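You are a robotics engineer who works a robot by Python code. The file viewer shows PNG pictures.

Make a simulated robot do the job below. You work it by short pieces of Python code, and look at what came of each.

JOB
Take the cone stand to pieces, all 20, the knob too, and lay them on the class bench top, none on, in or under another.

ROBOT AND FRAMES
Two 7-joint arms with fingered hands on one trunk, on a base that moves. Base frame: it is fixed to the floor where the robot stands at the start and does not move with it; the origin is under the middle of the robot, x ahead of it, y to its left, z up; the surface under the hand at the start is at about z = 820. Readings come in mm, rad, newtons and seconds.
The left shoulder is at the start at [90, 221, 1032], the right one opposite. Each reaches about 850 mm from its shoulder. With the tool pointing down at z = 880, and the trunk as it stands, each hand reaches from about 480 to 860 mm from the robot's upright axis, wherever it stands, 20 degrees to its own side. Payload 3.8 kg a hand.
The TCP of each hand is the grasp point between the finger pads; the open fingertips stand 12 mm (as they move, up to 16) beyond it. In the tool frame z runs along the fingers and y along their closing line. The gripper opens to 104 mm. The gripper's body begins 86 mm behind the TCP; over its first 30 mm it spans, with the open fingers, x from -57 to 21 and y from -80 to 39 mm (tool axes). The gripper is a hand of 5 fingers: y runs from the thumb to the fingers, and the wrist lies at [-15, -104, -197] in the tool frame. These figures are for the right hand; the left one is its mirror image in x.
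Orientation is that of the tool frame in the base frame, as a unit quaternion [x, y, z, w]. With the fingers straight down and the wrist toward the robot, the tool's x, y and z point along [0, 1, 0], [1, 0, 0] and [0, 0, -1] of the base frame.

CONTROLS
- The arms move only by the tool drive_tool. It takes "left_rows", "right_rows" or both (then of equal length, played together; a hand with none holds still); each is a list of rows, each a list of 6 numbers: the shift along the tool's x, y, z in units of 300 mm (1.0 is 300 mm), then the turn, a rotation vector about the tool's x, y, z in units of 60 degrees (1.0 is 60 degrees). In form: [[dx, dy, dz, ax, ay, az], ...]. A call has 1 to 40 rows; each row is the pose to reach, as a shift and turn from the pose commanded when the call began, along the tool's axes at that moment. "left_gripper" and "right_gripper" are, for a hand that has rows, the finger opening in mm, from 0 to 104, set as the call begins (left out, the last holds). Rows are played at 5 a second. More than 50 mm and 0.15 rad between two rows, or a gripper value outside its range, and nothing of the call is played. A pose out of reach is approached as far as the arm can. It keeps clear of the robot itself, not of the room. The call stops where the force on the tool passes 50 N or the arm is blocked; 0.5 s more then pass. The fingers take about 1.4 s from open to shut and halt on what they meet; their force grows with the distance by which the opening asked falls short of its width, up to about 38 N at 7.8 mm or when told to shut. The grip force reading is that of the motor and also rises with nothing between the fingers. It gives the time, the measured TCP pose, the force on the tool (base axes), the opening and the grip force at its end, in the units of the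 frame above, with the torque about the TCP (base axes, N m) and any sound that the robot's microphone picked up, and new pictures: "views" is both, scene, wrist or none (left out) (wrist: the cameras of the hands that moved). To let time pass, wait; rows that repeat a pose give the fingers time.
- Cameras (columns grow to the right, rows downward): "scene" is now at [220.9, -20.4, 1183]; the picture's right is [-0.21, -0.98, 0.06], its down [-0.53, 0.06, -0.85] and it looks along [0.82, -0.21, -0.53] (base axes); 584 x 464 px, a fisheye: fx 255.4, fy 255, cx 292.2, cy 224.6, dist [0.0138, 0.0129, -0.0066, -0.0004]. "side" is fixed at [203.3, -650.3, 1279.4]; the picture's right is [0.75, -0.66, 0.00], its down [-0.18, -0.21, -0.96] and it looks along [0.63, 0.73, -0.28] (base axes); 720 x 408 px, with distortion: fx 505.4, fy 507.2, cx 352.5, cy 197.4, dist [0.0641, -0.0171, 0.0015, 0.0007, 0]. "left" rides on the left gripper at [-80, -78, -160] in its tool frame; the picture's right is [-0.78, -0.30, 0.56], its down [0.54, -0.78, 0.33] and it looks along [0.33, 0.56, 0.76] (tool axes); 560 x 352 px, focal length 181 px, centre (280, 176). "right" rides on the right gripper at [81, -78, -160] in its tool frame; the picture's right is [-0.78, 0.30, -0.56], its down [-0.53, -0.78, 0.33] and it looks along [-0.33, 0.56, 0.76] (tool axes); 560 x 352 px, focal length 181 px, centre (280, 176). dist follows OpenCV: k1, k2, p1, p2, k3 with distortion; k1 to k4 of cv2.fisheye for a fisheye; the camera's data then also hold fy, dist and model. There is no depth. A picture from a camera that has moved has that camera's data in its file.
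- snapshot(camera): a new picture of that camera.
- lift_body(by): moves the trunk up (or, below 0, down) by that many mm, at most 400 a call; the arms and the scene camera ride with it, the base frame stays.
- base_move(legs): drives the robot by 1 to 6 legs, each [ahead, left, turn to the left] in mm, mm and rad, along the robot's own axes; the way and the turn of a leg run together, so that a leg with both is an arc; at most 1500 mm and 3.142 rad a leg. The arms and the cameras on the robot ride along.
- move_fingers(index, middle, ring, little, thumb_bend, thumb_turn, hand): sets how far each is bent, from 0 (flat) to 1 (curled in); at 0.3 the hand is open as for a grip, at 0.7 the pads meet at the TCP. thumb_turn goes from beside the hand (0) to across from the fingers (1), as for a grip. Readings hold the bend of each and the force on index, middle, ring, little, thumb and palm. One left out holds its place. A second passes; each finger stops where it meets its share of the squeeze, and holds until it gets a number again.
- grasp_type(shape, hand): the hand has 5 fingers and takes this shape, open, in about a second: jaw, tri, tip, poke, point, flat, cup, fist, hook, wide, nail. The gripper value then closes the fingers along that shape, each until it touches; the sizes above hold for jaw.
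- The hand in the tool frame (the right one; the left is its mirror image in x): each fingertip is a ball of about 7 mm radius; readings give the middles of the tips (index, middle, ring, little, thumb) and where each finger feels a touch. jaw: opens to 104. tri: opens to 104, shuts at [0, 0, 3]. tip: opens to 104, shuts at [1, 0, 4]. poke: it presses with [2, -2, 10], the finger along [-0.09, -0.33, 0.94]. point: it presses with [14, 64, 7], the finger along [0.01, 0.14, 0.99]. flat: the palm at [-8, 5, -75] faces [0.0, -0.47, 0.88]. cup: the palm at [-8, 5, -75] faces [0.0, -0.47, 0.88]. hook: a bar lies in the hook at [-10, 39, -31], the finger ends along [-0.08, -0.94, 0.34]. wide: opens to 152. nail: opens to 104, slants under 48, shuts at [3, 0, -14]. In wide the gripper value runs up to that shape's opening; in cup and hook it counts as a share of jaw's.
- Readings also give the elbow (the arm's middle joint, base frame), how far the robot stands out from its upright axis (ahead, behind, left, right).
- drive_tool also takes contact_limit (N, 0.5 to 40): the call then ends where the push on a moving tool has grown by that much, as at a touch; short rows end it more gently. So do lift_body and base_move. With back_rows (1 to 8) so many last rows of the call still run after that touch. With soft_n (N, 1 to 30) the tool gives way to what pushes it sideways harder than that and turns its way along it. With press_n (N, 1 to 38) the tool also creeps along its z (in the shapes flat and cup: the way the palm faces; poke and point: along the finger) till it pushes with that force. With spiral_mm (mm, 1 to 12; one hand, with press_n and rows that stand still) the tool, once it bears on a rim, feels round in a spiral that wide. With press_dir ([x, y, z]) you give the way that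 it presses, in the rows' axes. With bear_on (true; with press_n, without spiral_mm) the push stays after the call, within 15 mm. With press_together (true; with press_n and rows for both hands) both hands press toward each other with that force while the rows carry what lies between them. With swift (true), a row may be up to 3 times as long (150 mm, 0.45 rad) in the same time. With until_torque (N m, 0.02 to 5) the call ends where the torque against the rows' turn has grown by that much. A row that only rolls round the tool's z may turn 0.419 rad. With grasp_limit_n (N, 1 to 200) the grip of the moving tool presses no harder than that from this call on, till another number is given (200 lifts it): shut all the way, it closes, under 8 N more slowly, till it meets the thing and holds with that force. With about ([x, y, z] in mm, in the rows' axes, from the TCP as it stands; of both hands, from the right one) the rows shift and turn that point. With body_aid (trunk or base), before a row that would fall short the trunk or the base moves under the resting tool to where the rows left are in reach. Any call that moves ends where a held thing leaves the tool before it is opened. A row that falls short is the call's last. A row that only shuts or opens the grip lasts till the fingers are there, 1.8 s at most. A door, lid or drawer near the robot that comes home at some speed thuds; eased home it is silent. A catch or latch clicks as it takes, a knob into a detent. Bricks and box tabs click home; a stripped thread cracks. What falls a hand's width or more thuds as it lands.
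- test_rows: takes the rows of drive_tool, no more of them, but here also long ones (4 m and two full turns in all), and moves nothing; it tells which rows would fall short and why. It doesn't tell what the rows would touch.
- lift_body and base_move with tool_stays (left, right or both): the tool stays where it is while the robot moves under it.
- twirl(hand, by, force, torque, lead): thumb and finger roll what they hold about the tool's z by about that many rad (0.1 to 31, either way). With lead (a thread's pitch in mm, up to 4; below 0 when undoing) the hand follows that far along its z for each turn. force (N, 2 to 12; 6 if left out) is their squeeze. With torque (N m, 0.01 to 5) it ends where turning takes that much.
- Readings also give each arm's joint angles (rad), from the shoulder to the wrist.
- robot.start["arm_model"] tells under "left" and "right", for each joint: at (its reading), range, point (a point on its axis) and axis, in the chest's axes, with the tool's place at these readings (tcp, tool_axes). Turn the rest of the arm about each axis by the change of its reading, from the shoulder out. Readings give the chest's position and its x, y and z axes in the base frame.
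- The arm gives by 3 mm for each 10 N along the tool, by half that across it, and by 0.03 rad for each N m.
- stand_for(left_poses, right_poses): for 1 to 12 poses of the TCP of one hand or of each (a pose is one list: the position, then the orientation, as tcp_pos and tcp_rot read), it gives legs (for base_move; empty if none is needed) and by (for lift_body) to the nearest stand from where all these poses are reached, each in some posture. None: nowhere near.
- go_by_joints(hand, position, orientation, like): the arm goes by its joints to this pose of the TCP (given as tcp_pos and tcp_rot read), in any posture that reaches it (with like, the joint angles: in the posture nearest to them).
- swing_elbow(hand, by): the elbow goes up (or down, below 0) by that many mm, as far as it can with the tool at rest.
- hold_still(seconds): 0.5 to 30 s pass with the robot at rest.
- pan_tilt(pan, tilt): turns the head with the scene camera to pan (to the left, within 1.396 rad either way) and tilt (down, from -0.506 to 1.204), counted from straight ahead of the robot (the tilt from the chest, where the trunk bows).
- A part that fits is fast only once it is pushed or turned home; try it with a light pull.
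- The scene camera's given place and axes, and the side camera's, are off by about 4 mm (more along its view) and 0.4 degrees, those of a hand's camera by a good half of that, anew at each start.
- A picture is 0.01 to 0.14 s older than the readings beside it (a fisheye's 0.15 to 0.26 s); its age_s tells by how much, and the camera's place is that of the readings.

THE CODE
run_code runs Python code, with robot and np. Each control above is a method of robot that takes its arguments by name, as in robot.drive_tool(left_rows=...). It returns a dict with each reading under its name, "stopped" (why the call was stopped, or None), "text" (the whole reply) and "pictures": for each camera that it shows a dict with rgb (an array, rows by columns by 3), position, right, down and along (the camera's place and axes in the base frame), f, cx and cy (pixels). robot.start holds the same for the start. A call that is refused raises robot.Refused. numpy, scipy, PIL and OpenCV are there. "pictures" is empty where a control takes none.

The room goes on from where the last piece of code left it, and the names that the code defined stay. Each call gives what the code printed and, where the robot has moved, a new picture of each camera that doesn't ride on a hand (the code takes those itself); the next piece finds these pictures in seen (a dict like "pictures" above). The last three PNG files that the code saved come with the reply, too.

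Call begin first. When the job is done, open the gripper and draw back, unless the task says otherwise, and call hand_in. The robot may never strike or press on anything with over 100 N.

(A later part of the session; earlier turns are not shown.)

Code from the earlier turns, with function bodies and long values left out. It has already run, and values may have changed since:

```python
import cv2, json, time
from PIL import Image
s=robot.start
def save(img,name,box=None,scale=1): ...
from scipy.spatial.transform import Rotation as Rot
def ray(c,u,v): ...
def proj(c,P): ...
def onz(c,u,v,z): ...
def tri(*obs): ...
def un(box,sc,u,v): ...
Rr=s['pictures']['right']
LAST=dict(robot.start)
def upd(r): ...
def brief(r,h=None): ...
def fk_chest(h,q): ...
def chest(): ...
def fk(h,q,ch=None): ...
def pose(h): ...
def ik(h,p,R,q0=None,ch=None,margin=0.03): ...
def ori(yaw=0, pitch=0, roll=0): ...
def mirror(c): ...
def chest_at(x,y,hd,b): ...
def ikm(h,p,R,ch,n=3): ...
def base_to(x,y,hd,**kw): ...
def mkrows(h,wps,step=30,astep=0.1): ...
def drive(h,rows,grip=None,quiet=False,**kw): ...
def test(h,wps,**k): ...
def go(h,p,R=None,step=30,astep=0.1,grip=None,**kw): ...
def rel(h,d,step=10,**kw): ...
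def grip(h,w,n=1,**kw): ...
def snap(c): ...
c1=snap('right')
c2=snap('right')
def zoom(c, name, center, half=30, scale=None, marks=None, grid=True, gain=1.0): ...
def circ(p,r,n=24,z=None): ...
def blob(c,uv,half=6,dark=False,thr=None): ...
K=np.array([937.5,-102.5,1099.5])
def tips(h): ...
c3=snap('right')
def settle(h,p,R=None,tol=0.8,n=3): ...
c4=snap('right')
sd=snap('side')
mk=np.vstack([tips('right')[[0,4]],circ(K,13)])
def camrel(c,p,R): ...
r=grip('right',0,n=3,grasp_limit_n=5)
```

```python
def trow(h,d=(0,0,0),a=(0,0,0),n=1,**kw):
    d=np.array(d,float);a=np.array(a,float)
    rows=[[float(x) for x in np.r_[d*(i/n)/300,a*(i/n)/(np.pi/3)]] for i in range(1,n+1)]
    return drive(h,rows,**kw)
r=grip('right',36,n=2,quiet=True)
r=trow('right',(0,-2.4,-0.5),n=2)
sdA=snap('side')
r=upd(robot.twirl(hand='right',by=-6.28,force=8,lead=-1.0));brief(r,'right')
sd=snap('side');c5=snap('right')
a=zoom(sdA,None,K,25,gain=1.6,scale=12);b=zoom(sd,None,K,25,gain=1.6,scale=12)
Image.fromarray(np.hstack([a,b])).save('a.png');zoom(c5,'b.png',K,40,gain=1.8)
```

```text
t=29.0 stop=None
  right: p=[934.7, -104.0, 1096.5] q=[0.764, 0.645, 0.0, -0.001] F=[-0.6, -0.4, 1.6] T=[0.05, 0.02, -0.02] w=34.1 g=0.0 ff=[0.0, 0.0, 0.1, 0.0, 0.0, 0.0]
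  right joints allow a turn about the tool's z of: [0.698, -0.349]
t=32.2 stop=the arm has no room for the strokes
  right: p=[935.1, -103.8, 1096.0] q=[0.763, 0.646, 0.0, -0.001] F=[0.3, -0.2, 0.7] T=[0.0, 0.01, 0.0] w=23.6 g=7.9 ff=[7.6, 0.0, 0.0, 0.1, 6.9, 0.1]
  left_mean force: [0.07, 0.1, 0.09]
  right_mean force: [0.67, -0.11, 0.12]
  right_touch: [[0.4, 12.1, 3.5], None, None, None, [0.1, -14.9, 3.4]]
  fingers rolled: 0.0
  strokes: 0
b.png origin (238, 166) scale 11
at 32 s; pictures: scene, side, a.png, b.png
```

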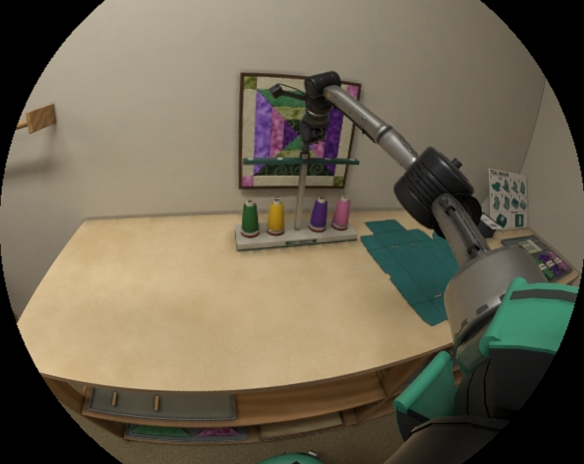

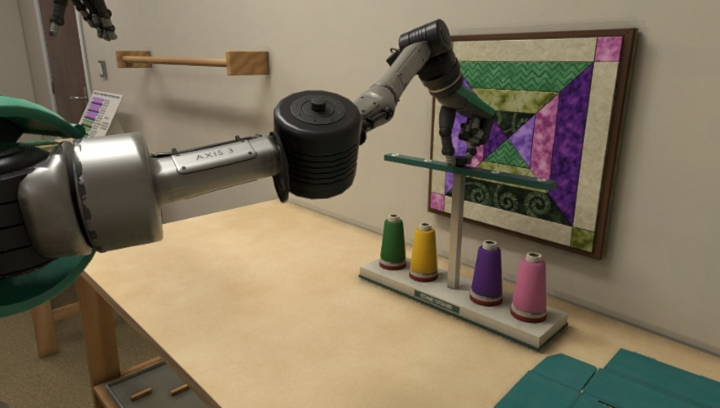

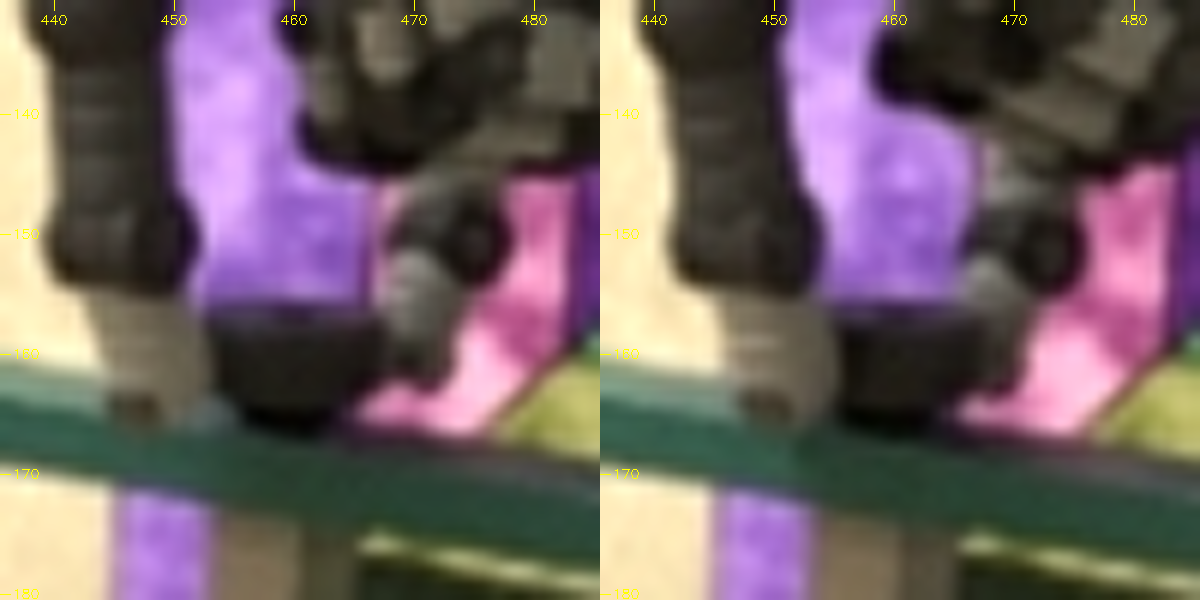

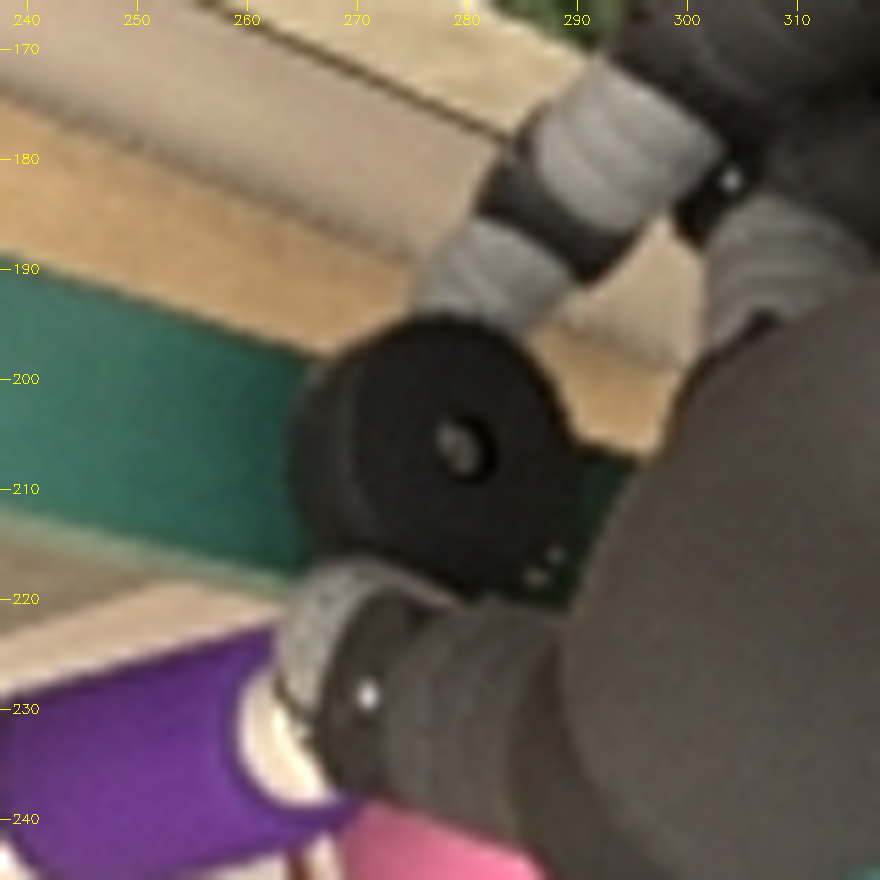

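```python
r=grip('right',45,n=3,quiet=True)
def yawrange(h,p,q0,ch,y0=0,tol=0.7):
    out=[]
    q00,e=ik(h,np.array(p,float),ori(y0),q0,ch,0.06)
    if e>tol: return None,q00
    for sg in (-1,1):
        q=q00;y=y0
        while abs(y-y0)<120:
            qn,e=ik(h,np.array(p,float),ori(y+sg*5),q,ch,0.06)
            if e>tol: break
            q=qn;y+=sg*5
        out.append(y)
    return out,q00
qa=np.array(LAST['right_joint angles']);qb=qa.copy();qb[4]+=np.pi;qb[5]*=-1;qb[6]+=np.pi
Pk=[934.5,-103.8,1100]
print(yawrange('right',Pk,qa,None),yawrange('right',Pk,qb,None))
for (x,y,hd) in [(122,55,24.3),(130,55,30),(130,70,30),(120,40,40),(110,20,50)]:
    for b in (0,40,80):
        ch=chest_at(x,y,hd,b);print(x,y,hd,b,yawrange('right',Pk,qa,ch)[0],yawrange('right',Pk,qb,ch)[0])
```

```text
([-45, 5], array([ 1.83,  0.8 , -1.19,  0.8 , -2.08,  1.35, -2.77])) ([-45, 35], array([ 1.82,  0.8 , -1.17,  0.8 ,  1.04, -1.36,  0.37]))
122 55 24.3 0 [-45, 5] [-45, 30]
122 55 24.3 40 [-45, 5] [-45, 35]
122 55 24.3 80 [-50, 5] [-50, 35]
130 55 30 0 [-60, 5] [-60, 40]
130 55 30 40 [-65, 10] [-65, 45]
130 55 30 80 [-65, 10] [-65, 50]
130 70 30 0 [-60, 5] [-60, 40]
130 70 30 40 [-65, 10] [-65, 45]
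130 70 30 80 [-65, 10] [-65, 50]
120 40 40 0 [-70, 10] [-70, 50]
120 40 40 40 [-75, 10] [-75, 55]
120 40 40 80 [-75, 10] [-75, 55]
110 20 50 0 [-75, 5] [-75, 50]
110 20 50 40 [-80, 10] [-80, 55]
110 20 50 80 [-80, 10] [-80, 60]
at 34 s; pictures: scene, side
```

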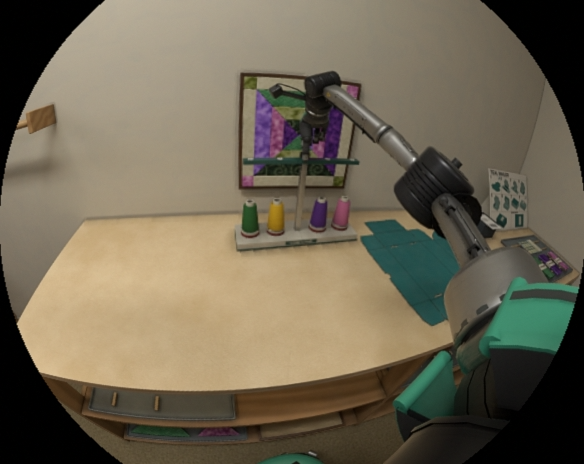

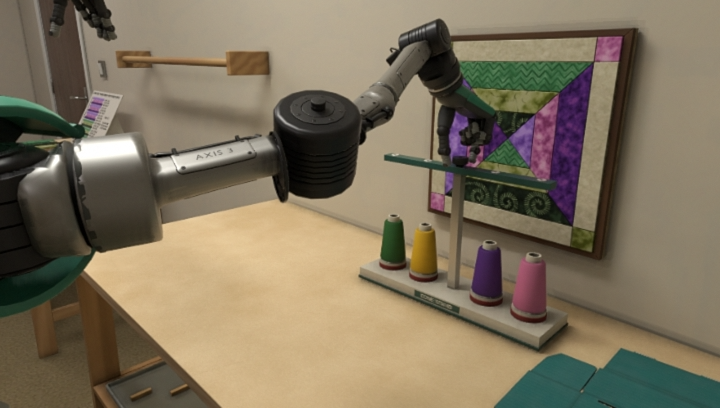

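```python
r=go('right',[934.5,-103.8,1135],None,step=8,quiet=True)
r=go('right',[740,-100,1230],ori(0),quiet=True)
q=np.array(LAST['right_joint angles']);print(q)
qb=q.copy();qb[4]+=np.pi;qb[5]*=-1;qb[6]+=np.pi
def quat(R): return [float(x) for x in Rot.from_matrix(R).as_quat()]
try:
    r=upd(robot.go_by_joints(hand='right',position=[740,-100,1230],orientation=quat(ori(0)),like=[float(x) for x in qb]));brief(r,'right');print(r['right_joint angles'])
except robot.Refused as e: print('refused',e)
```

```text
[ 1.98  1.14 -1.05  1.63 -1.95  1.89 -2.41]
refused it found no way there; nothing moved
at 38 s; pictures: scene, side
```

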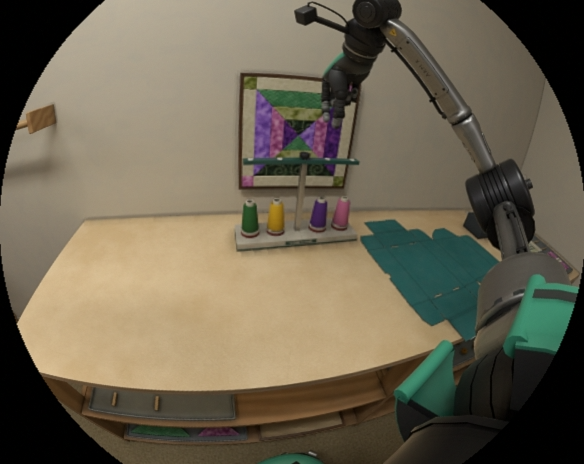

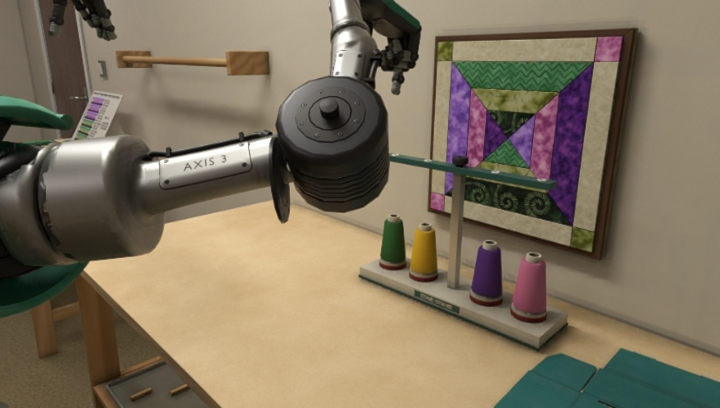

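```python
def gj(h,q,show=True):
    p,R,_=fk(h,q)
    r=upd(robot.go_by_joints(hand=h,position=[float(x) for x in p],orientation=quat(R),like=[float(x) for x in q]))
    if show: print(r['stopped'],r[h+'_tcp_pos'],r[h+'_joint angles'])
    return r
q=np.array(LAST['right_joint angles'])
for j6 in (1.1,0.3):
    qq=q.copy();qq[5]=j6;print(fk('right',qq)[0])
try:
    for j6 in (1.1,0.3):
        qq=q.copy();qq[5]=j6;gj('right',qq)
    qq=np.array(LAST['right_joint angles']);qq[4]+=np.pi;qq[5]*=-1;qq[6]+=np.pi
    gj('right',qq)
    for j6 in (-1.1,-1.85):
        qq[5]=j6;gj('right',qq)
except robot.Refused as e: print('refused',e)
```

```text
[ 801.46    7.83 1344.28]
[ 753.07   58.57 1501.44]
None [801.8, 7.7, 1344.1] [1.899, 1.124, -0.962, 1.642, -1.983, 1.122, -2.416]
None [749.2, 58.3, 1506.6] [1.874, 1.122, -0.934, 1.644, -1.963, 0.328, -2.438]
None [750.6, 58.4, 1506.6] [1.726, 1.094, -0.789, 1.667, 1.133, -0.354, 0.684]
None [792.2, 10.7, 1372.1] [1.85, 1.11, -0.899, 1.644, 1.162, -1.114, 0.707]
None [737.1, -88.8, 1255.6] [1.894, 1.126, -0.955, 1.642, 1.187, -1.845, 0.709]
at 49 s; pictures: scene, side
```

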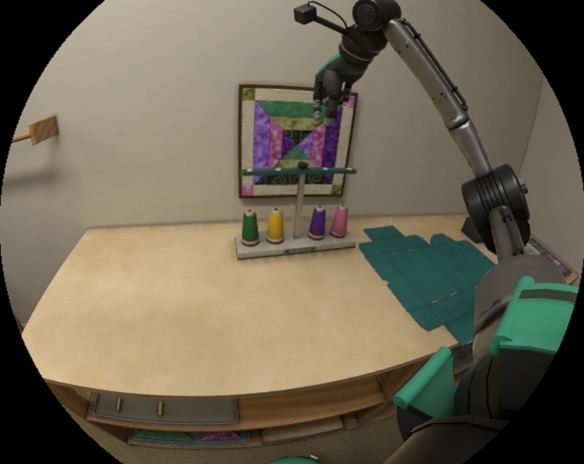

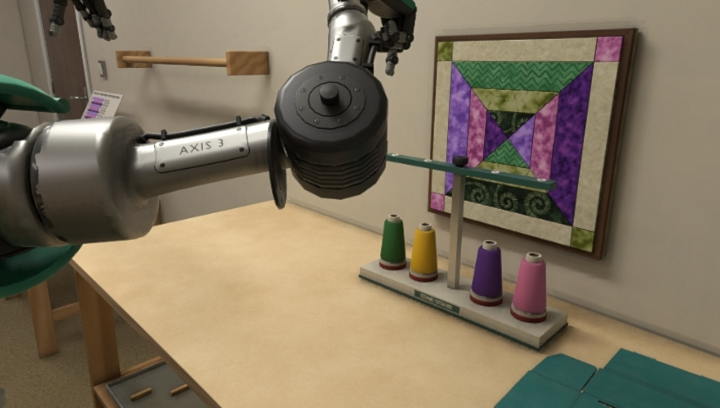

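```python
r=upd(robot.base_move(legs=[[0,0,0.17]]));print(r['stopped'],r['robot x, y, heading'],r['chest position'])
r=go('right',[900,-103,1170],ori(-8),quiet=True)
r=go('right',[935,-103.8,1120],ori(-8),step=10)
print(r['right_joint angles'],r['chest position'])
c6=snap('right');sd=snap('side')
K=np.array([935.5,-104,1099.3])
mk=np.vstack([tips('right')[[0,4]],circ(K,13)])
zoom(c6,'a.png',K,50,marks=mk,gain=1.5);zoom(sd,'b.png',K,40,marks=mk,gain=1.5)
print(camrel(c6,*pose('right')))
```

```text
None [116.3, 49.8, 0.6] [124.2, 55.1, 1169.7]
t=53.7 stop=None
  right: p=[937.3, -103.4, 1119.1] q=[0.754, 0.657, 0.001, 0.0] F=[0.8, -0.1, -0.2] T=[0.0, -0.01, 0.03] w=43.4 g=0.0 ff=[0.0, 0.0, 0.0, 0.0, 0.0, 0.0]
  right joints allow a turn about the tool's z of: [0.873, -0.873]
[1.782, 1.086, -1.141, 1.014, 0.965, -1.466, 0.552] [124.7, 56.5, 1163.1]
a.png origin (217, 163) scale 9
b.png origin (421, 116) scale 11
(array([  79.5 ,  -80.09, -160.69]), array([-67.4 ,  67.35, 250.45]))
at 54 s; pictures: scene, side, a.png, b.png
```

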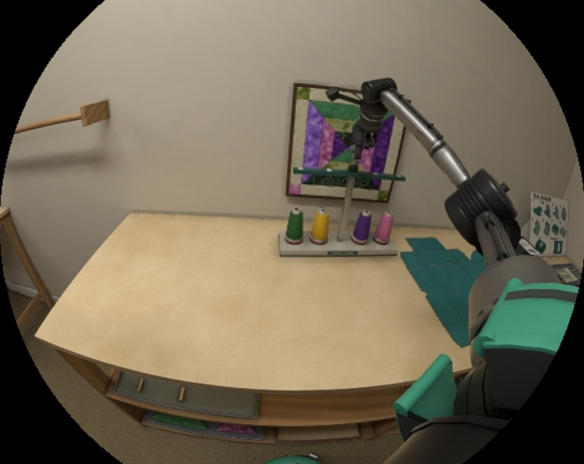

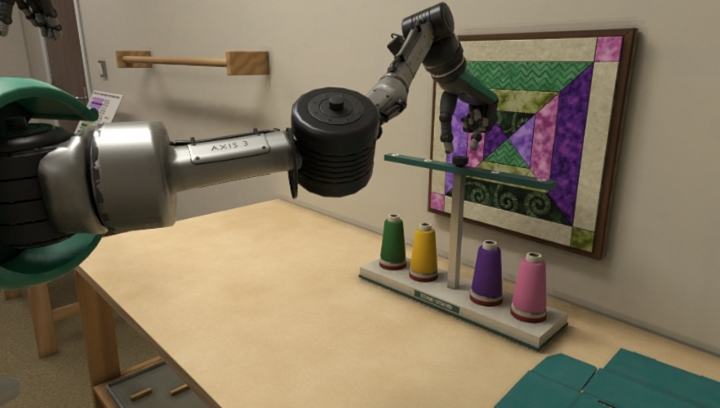

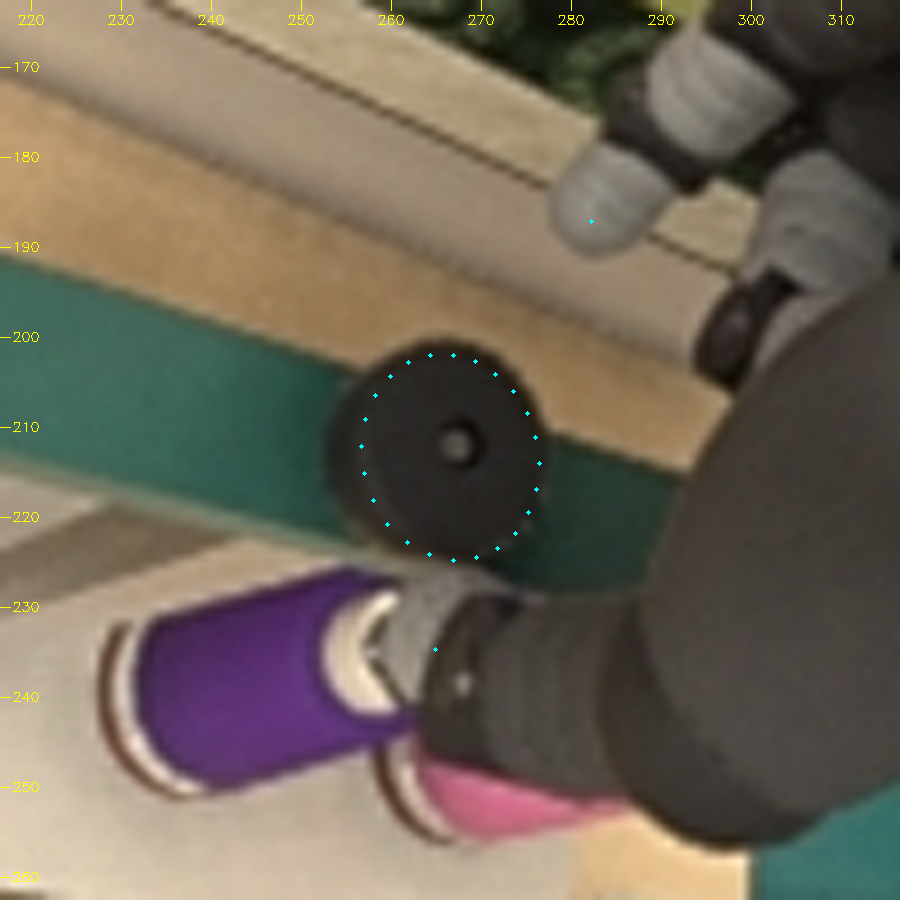

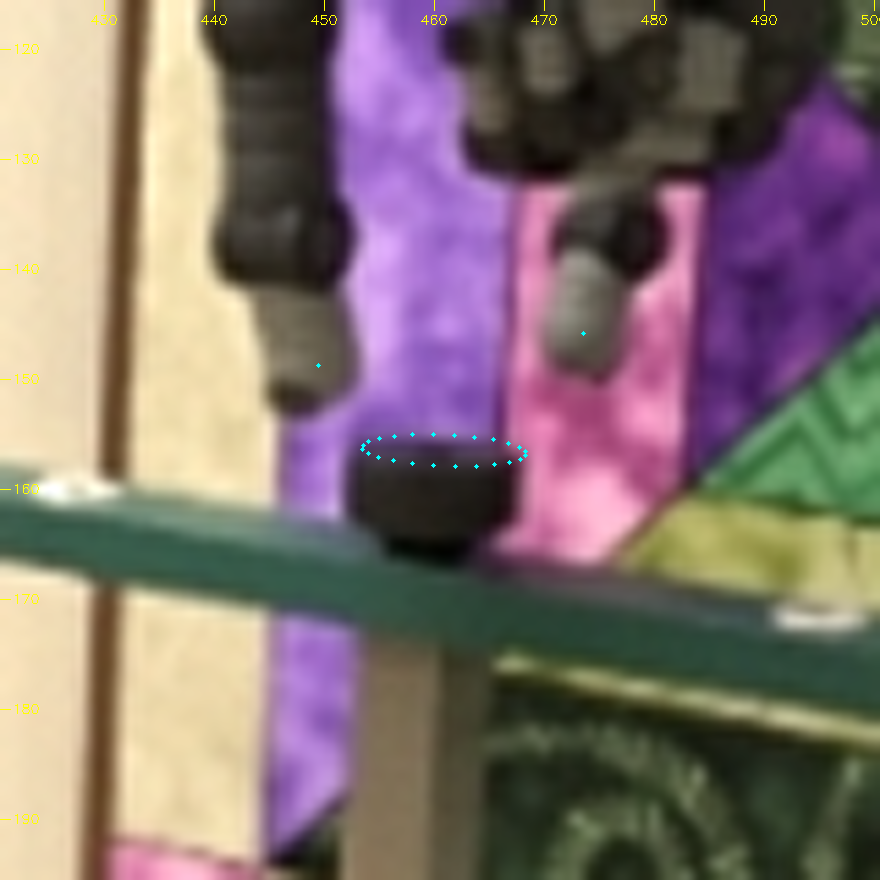

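```python
r=trow('right',(0,-0.8,22.5),n=6,contact_limit=4)
r=grip('right',0,n=3,grasp_limit_n=5)
print(r['right_fingertips'])
c7=snap('right');zoom(c7,'b.png',K,40,gain=1.8)
```

```text
t=55.4 stop=None
  right: p=[935.9, -104.1, 1098.8] q=[0.754, 0.657, 0.002, 0.0] F=[0.1, 0.3, 0.0] T=[0.01, 0.02, -0.01] w=43.4 g=0.0 ff=[0.0, 0.0, 0.1, 0.0, 0.0, 0.0]
  right joints allow a turn about the tool's z of: [1.047, -1.047]
t=57.2 stop=None
  right: p=[936.3, -104.3, 1098.9] q=[0.754, 0.657, 0.002, 0.0] F=[1.0, -1.1, 0.4] T=[-0.01, -0.03, -0.02] w=23.3 g=4.3 ff=[5.7, 0.0, 0.1, 0.0, 4.4, 0.0]
  left_mean force: [-0.01, -0.04, 0.21]
  right_mean force: [0.56, -0.02, 0.06]
  right_touch: [[-0.4, 11.4, 3.9], None, None, None, [-0.3, -15.9, 3.3]]
  right joints allow a turn about the tool's z of: [1.047, -1.047]
[[0.0, 16.9, 4.4], [-8.3, -4.3, -53.0], [-24.2, -6.8, -61.1], [-35.8, -8.3, -66.0], [-0.1, -21.9, 3.1]]
b.png origin (237, 170) scale 11
at 57 s; pictures: scene, side, b.png
```

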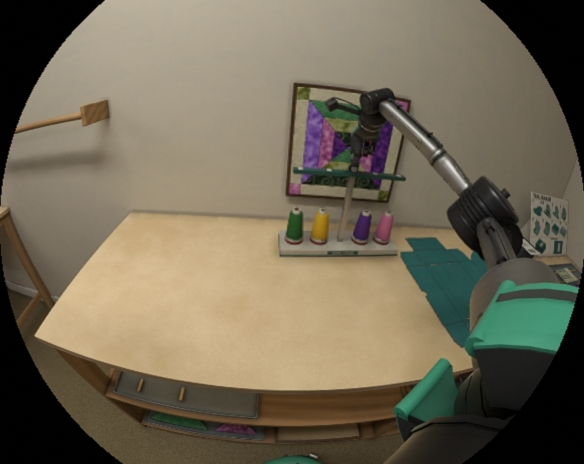

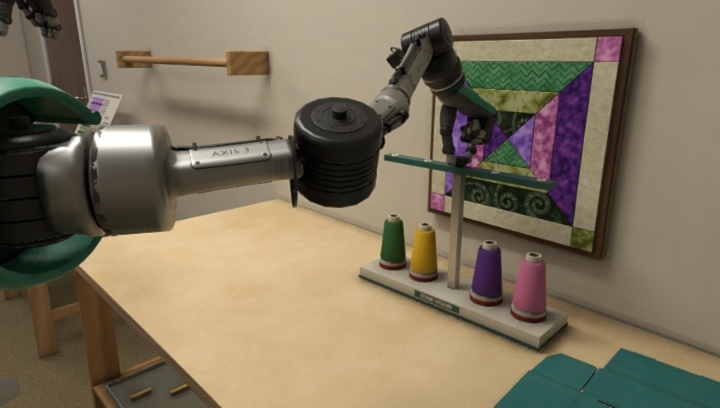

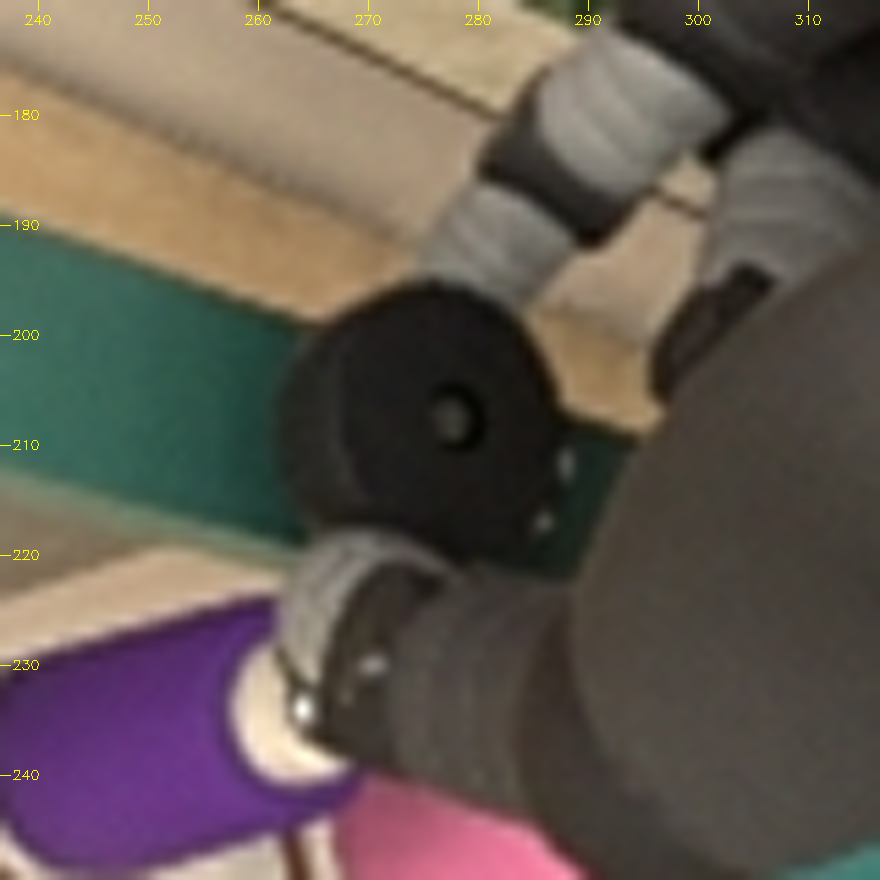

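```python
r=grip('right',36,n=2,quiet=True)
r=trow('right',(-0.2,-2.1,1.0),n=2,quiet=True)
sdA=snap('side')
r=upd(robot.twirl(hand='right',by=-6.28,force=8,lead=-1.0));brief(r,'right')
sd=snap('side');c5=snap('right')
a=zoom(sdA,None,K,25,gain=1.6,scale=12);b=zoom(sd,None,K,25,gain=1.6,scale=12)
Image.fromarray(np.hstack([a,b])).save('a.png');zoom(c5,'b.png',K,40,gain=1.8)
```

```text
t=124.8 stop=None
  right: p=[933.4, -103.9, 1100.2] q=[0.757, 0.654, -0.002, -0.002] F=[-0.5, 0.0, -0.3] T=[0.0, 0.01, 0.0] w=36.0 g=0.1 ff=[0.0, 0.0, 0.0, 0.0, 0.0, 0.0]
  left_mean force: [0.0, 0.32, -0.02]
  right_mean force: [0.37, -0.15, -0.17]
  fingers rolled: -6.283
  strokes: 7
b.png origin (236, 167) scale 11
at 125 s; pictures: scene, side, a.png, b.png
```

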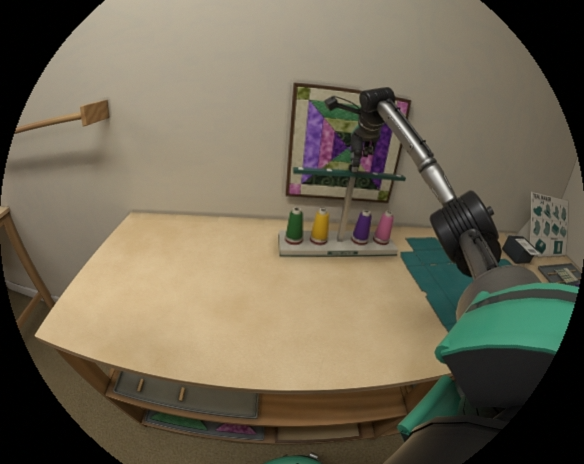

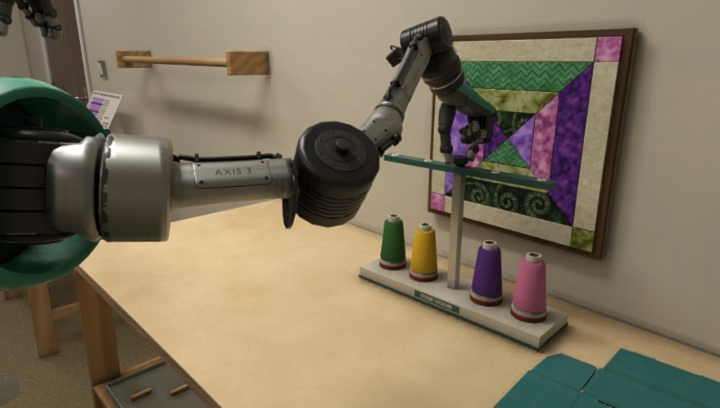

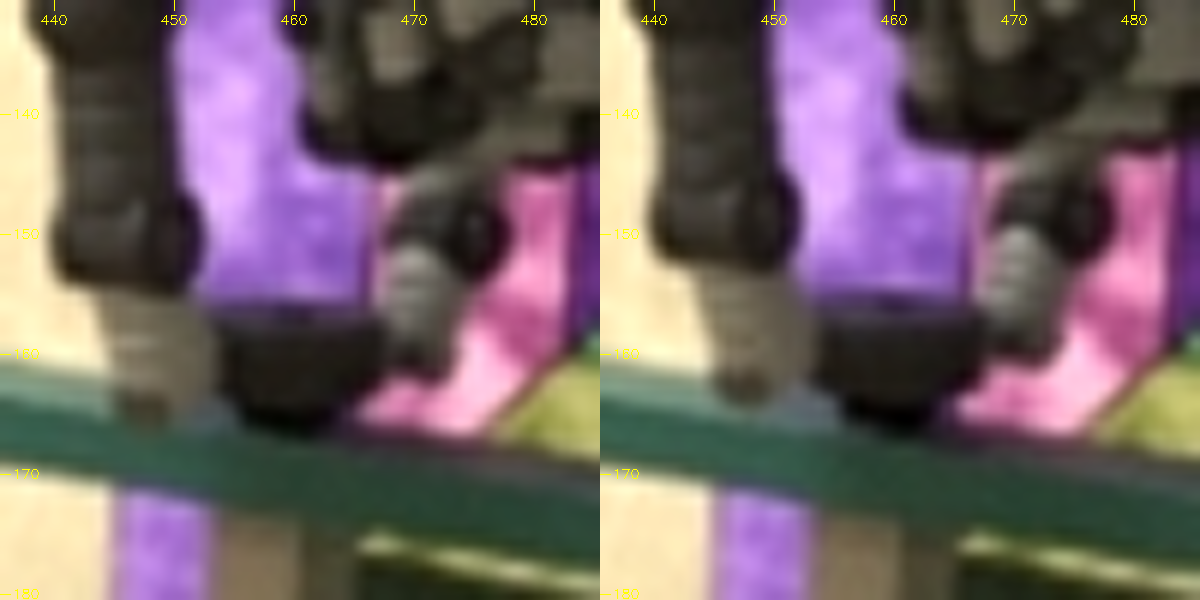

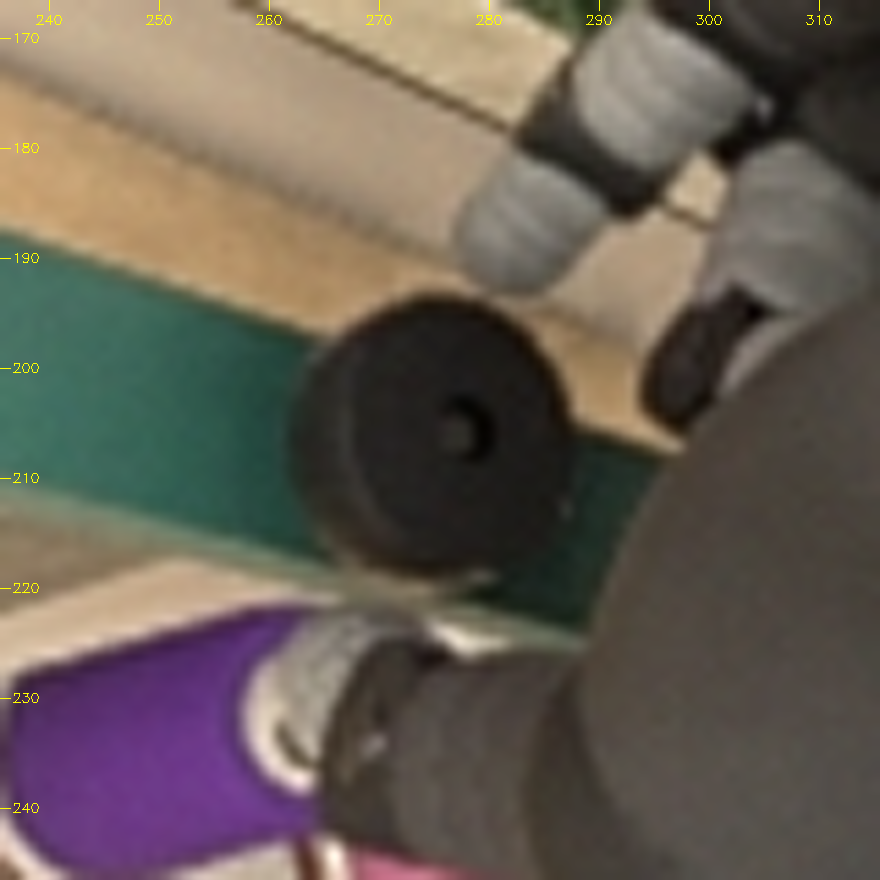

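```python
def knobtop(c):
    g=np.asarray(c['rgb'])[140:166,455:464,2].astype(float).mean(1)
    hi=g[5:9].mean();lo=g[-7:-4].min()
    t=(hi+lo)/2
    i=np.max(np.nonzero(g[:20]>t)[0]);return 140+i+(g[i]-t)/(g[i]-g[i+1])
print(knobtop(sdA),knobtop(sd))
r=trow('right',(0,0,2.2),n=2,quiet=True)
t0=time.time()
r=upd(robot.twirl(hand='right',by=-12.56,force=8,lead=-1.0));brief(r,'right');print(time.time()-t0)
sd=snap('side');c5=snap('right');print(knobtop(sd))
a=zoom(sdA,None,K,25,gain=1.6,scale=12);b=zoom(sd,None,K,25,gain=1.6,scale=12)
Image.fromarray(np.hstack([a,b])).save('a.png');zoom(c5,'b.png',K,40,gain=1.8)
```

```text
155.65037593984962 154.98836436170214
t=190.5 stop=None
  right: p=[936.1, -102.5, 1100.0] q=[0.486, 0.874, -0.006, -0.005] F=[0.2, -0.1, 0.6] T=[0.01, -0.01, -0.01] w=33.8 g=0.0 ff=[0.1, 0.0, 0.0, 0.1, 0.1, 0.0]
  left_mean force: [0.12, -0.25, 0.06]
  right_mean force: [-0.16, -0.02, -0.33]
  fingers rolled: -6.981
  strokes: 7
236.40774726867676
167.5
b.png origin (237, 169) scale 11
at 191 s; pictures: scene, side, a.png, b.png
```

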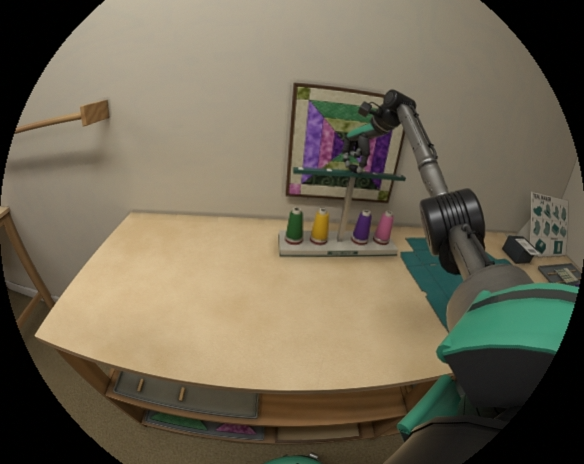

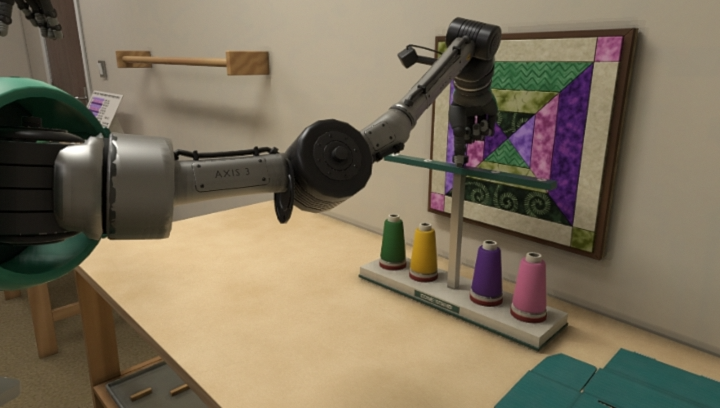

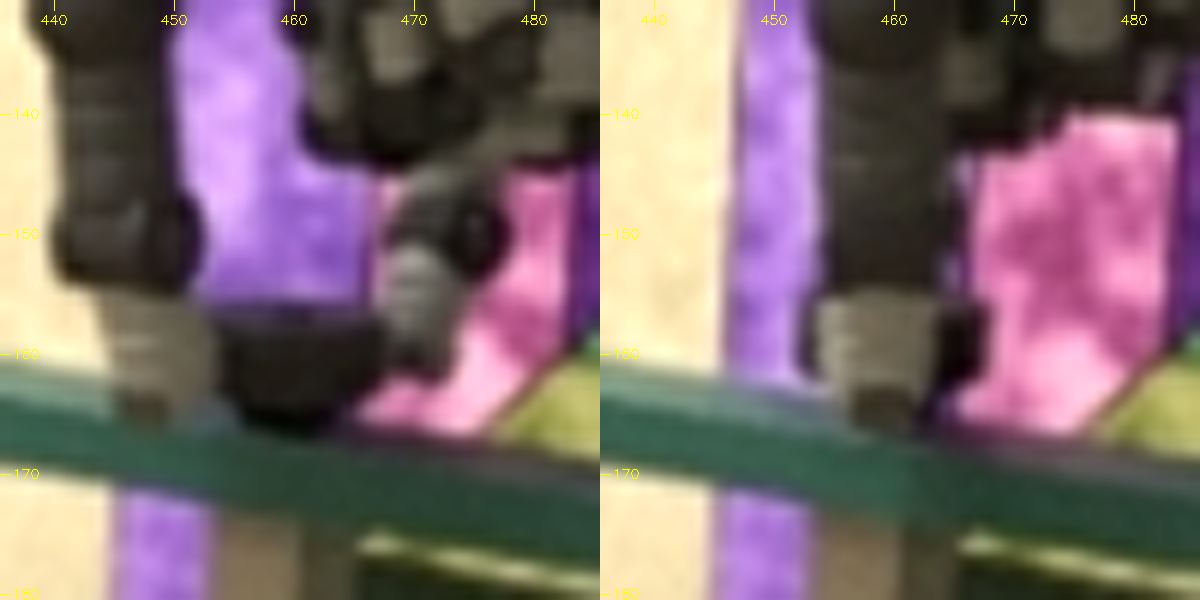

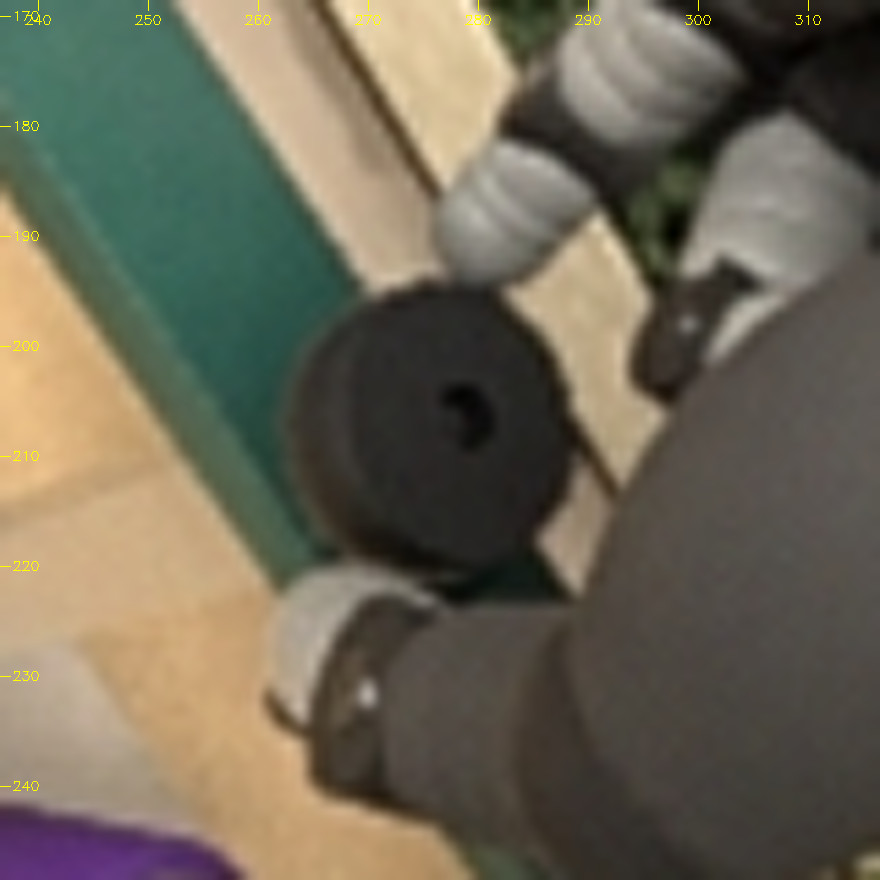

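```python
def yaw_of(h):
    R=pose(h)[1];return np.degrees(np.arctan2(R[1,1],R[0,1]))
def knob_round():
    a=np.radians(yaw_of('right')+8)
    n=max(1,int(abs(a)/0.14)+1)
    trow('right',(0,0,0),(0,0,a),n=n,quiet=True)
    sd=snap('side');print('knobtop px',knobtop(sd),'tcp',pose('right')[0]);return sd
sd=knob_round()
r=upd(robot.twirl(hand='right',by=-12.56,force=8,lead=-1.0));brief(r,'right')
if r['stopped'] is None: sd=knob_round()
c5=snap('right')
a=zoom(sdA,None,K,25,gain=1.6,scale=12);b=zoom(sd,None,K,25,gain=1.6,scale=12)
Image.fromarray(np.hstack([a,b])).save('a.png');zoom(c5,'b.png',K,40,gain=1.8)
```

```text
knobtop px 154.46341463414635 tcp [ 934.8 -103.6 1100.6]
t=258.8 stop=None
  right: p=[934.2, -102.7, 1100.8] q=[0.555, 0.831, -0.008, -0.009] F=[-0.4, -0.5, 0.2] T=[-0.01, 0.0, -0.01] w=32.3 g=0.0 ff=[0.1, 0.0, 0.0, 0.1, 0.0, 0.1]
  left_mean force: [0.0, -0.21, 0.03]
  right_mean force: [0.24, 0.31, -0.05]
  fingers rolled: -6.807
  strokes: 7
knobtop px 153.76044474393532 tcp [ 934.3 -103.1 1100.9]
b.png origin (236, 168) scale 11
at 260 s; pictures: scene, side, a.png, b.png
```

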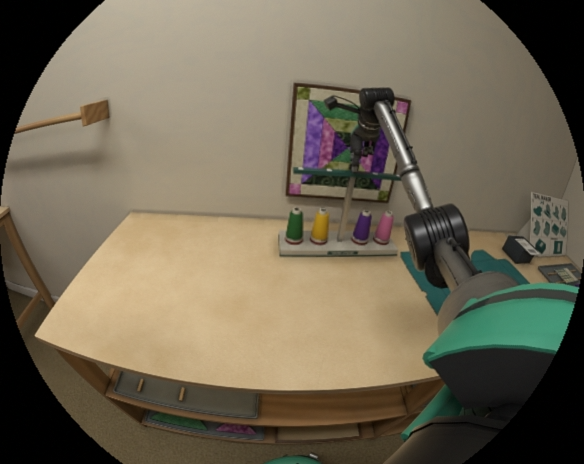

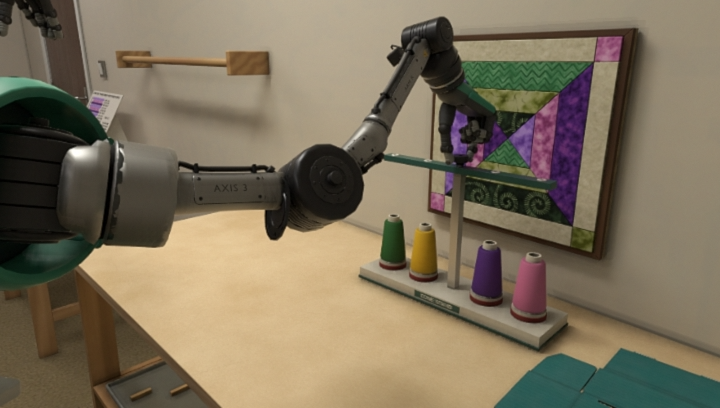

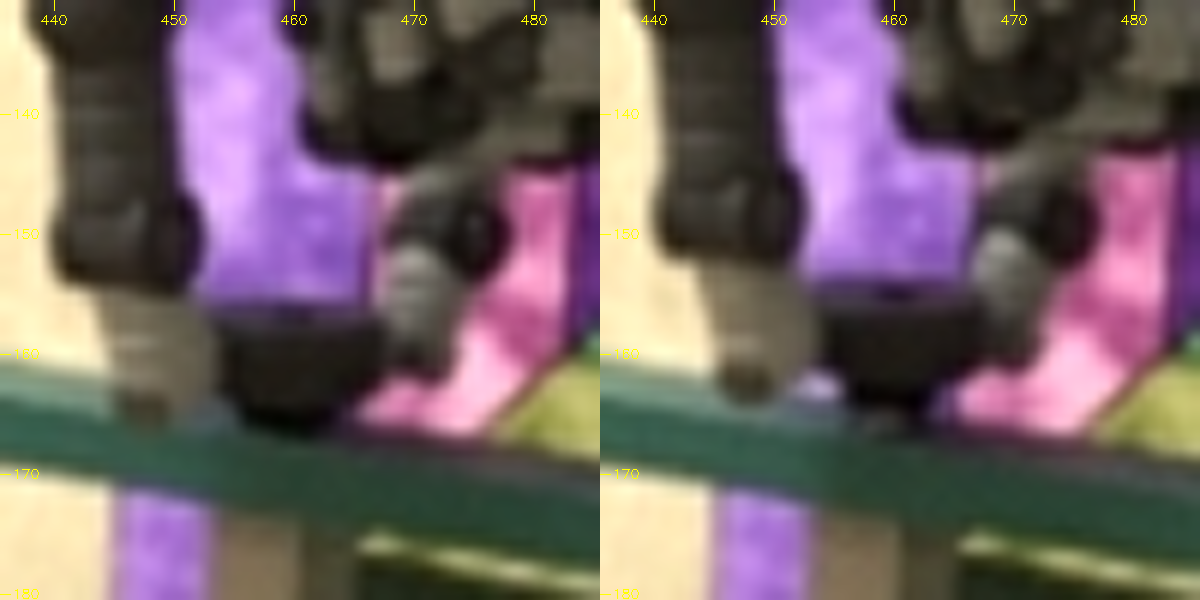

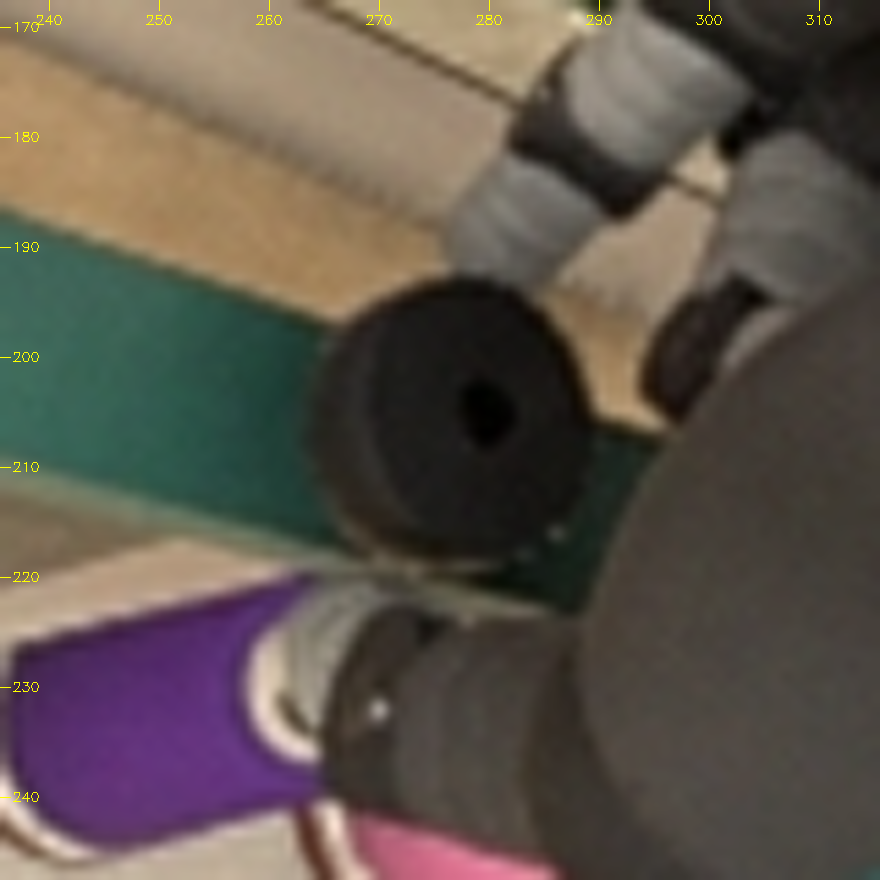

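```python
def knob_loop(n):
    for i in range(n):
        r=upd(robot.twirl(hand='right',by=-12.56,force=8,lead=-1.0))
        print(r['stopped'],r.get('fingers rolled'),r['right_tcp_pos'],r['right_width'],r['right_grasp_force'],r['right_elbow'])
        if r['stopped'] is not None or r['right_grasp_force']>1: return r
        sd=knob_round()
        rise=(155.65-knobtop(sd))*1.81
        dz=pose('right')[0][2]-(1097.3+rise)
        print('rise',rise,'dz',dz)
        if 1.5<abs(dz)<5: trow('right',(0,0,dz*0.7),n=2,quiet=True)
    return r
def knob_show():
    sd=snap('side');c5=snap('right')
    a=zoom(sd,None,K,25,gain=1.6,scale=12);b=zoom(c5,None,(280,206),25,gain=1.8,scale=12)
    Image.fromarray(np.hstack([a,b])).save('a.png')
r=knob_loop(2);knob_show()
```

```text
None -6.807 [933.3, -104.5, 1102.6] 32.6 0.1 [570.2, -155.2, 1127.5]
knobtop px 153.27003484320556 tcp [ 934.7 -103.8 1102.9]
rise 4.307736933797938 dz 1.2922630662021675
it has come off its thread and is still held -3.665 [934.5, -105.0, 1108.5] 23.5 8.2 [571.4, -150.5, 1126.2]
at 359 s; pictures: scene, side, a.png
```

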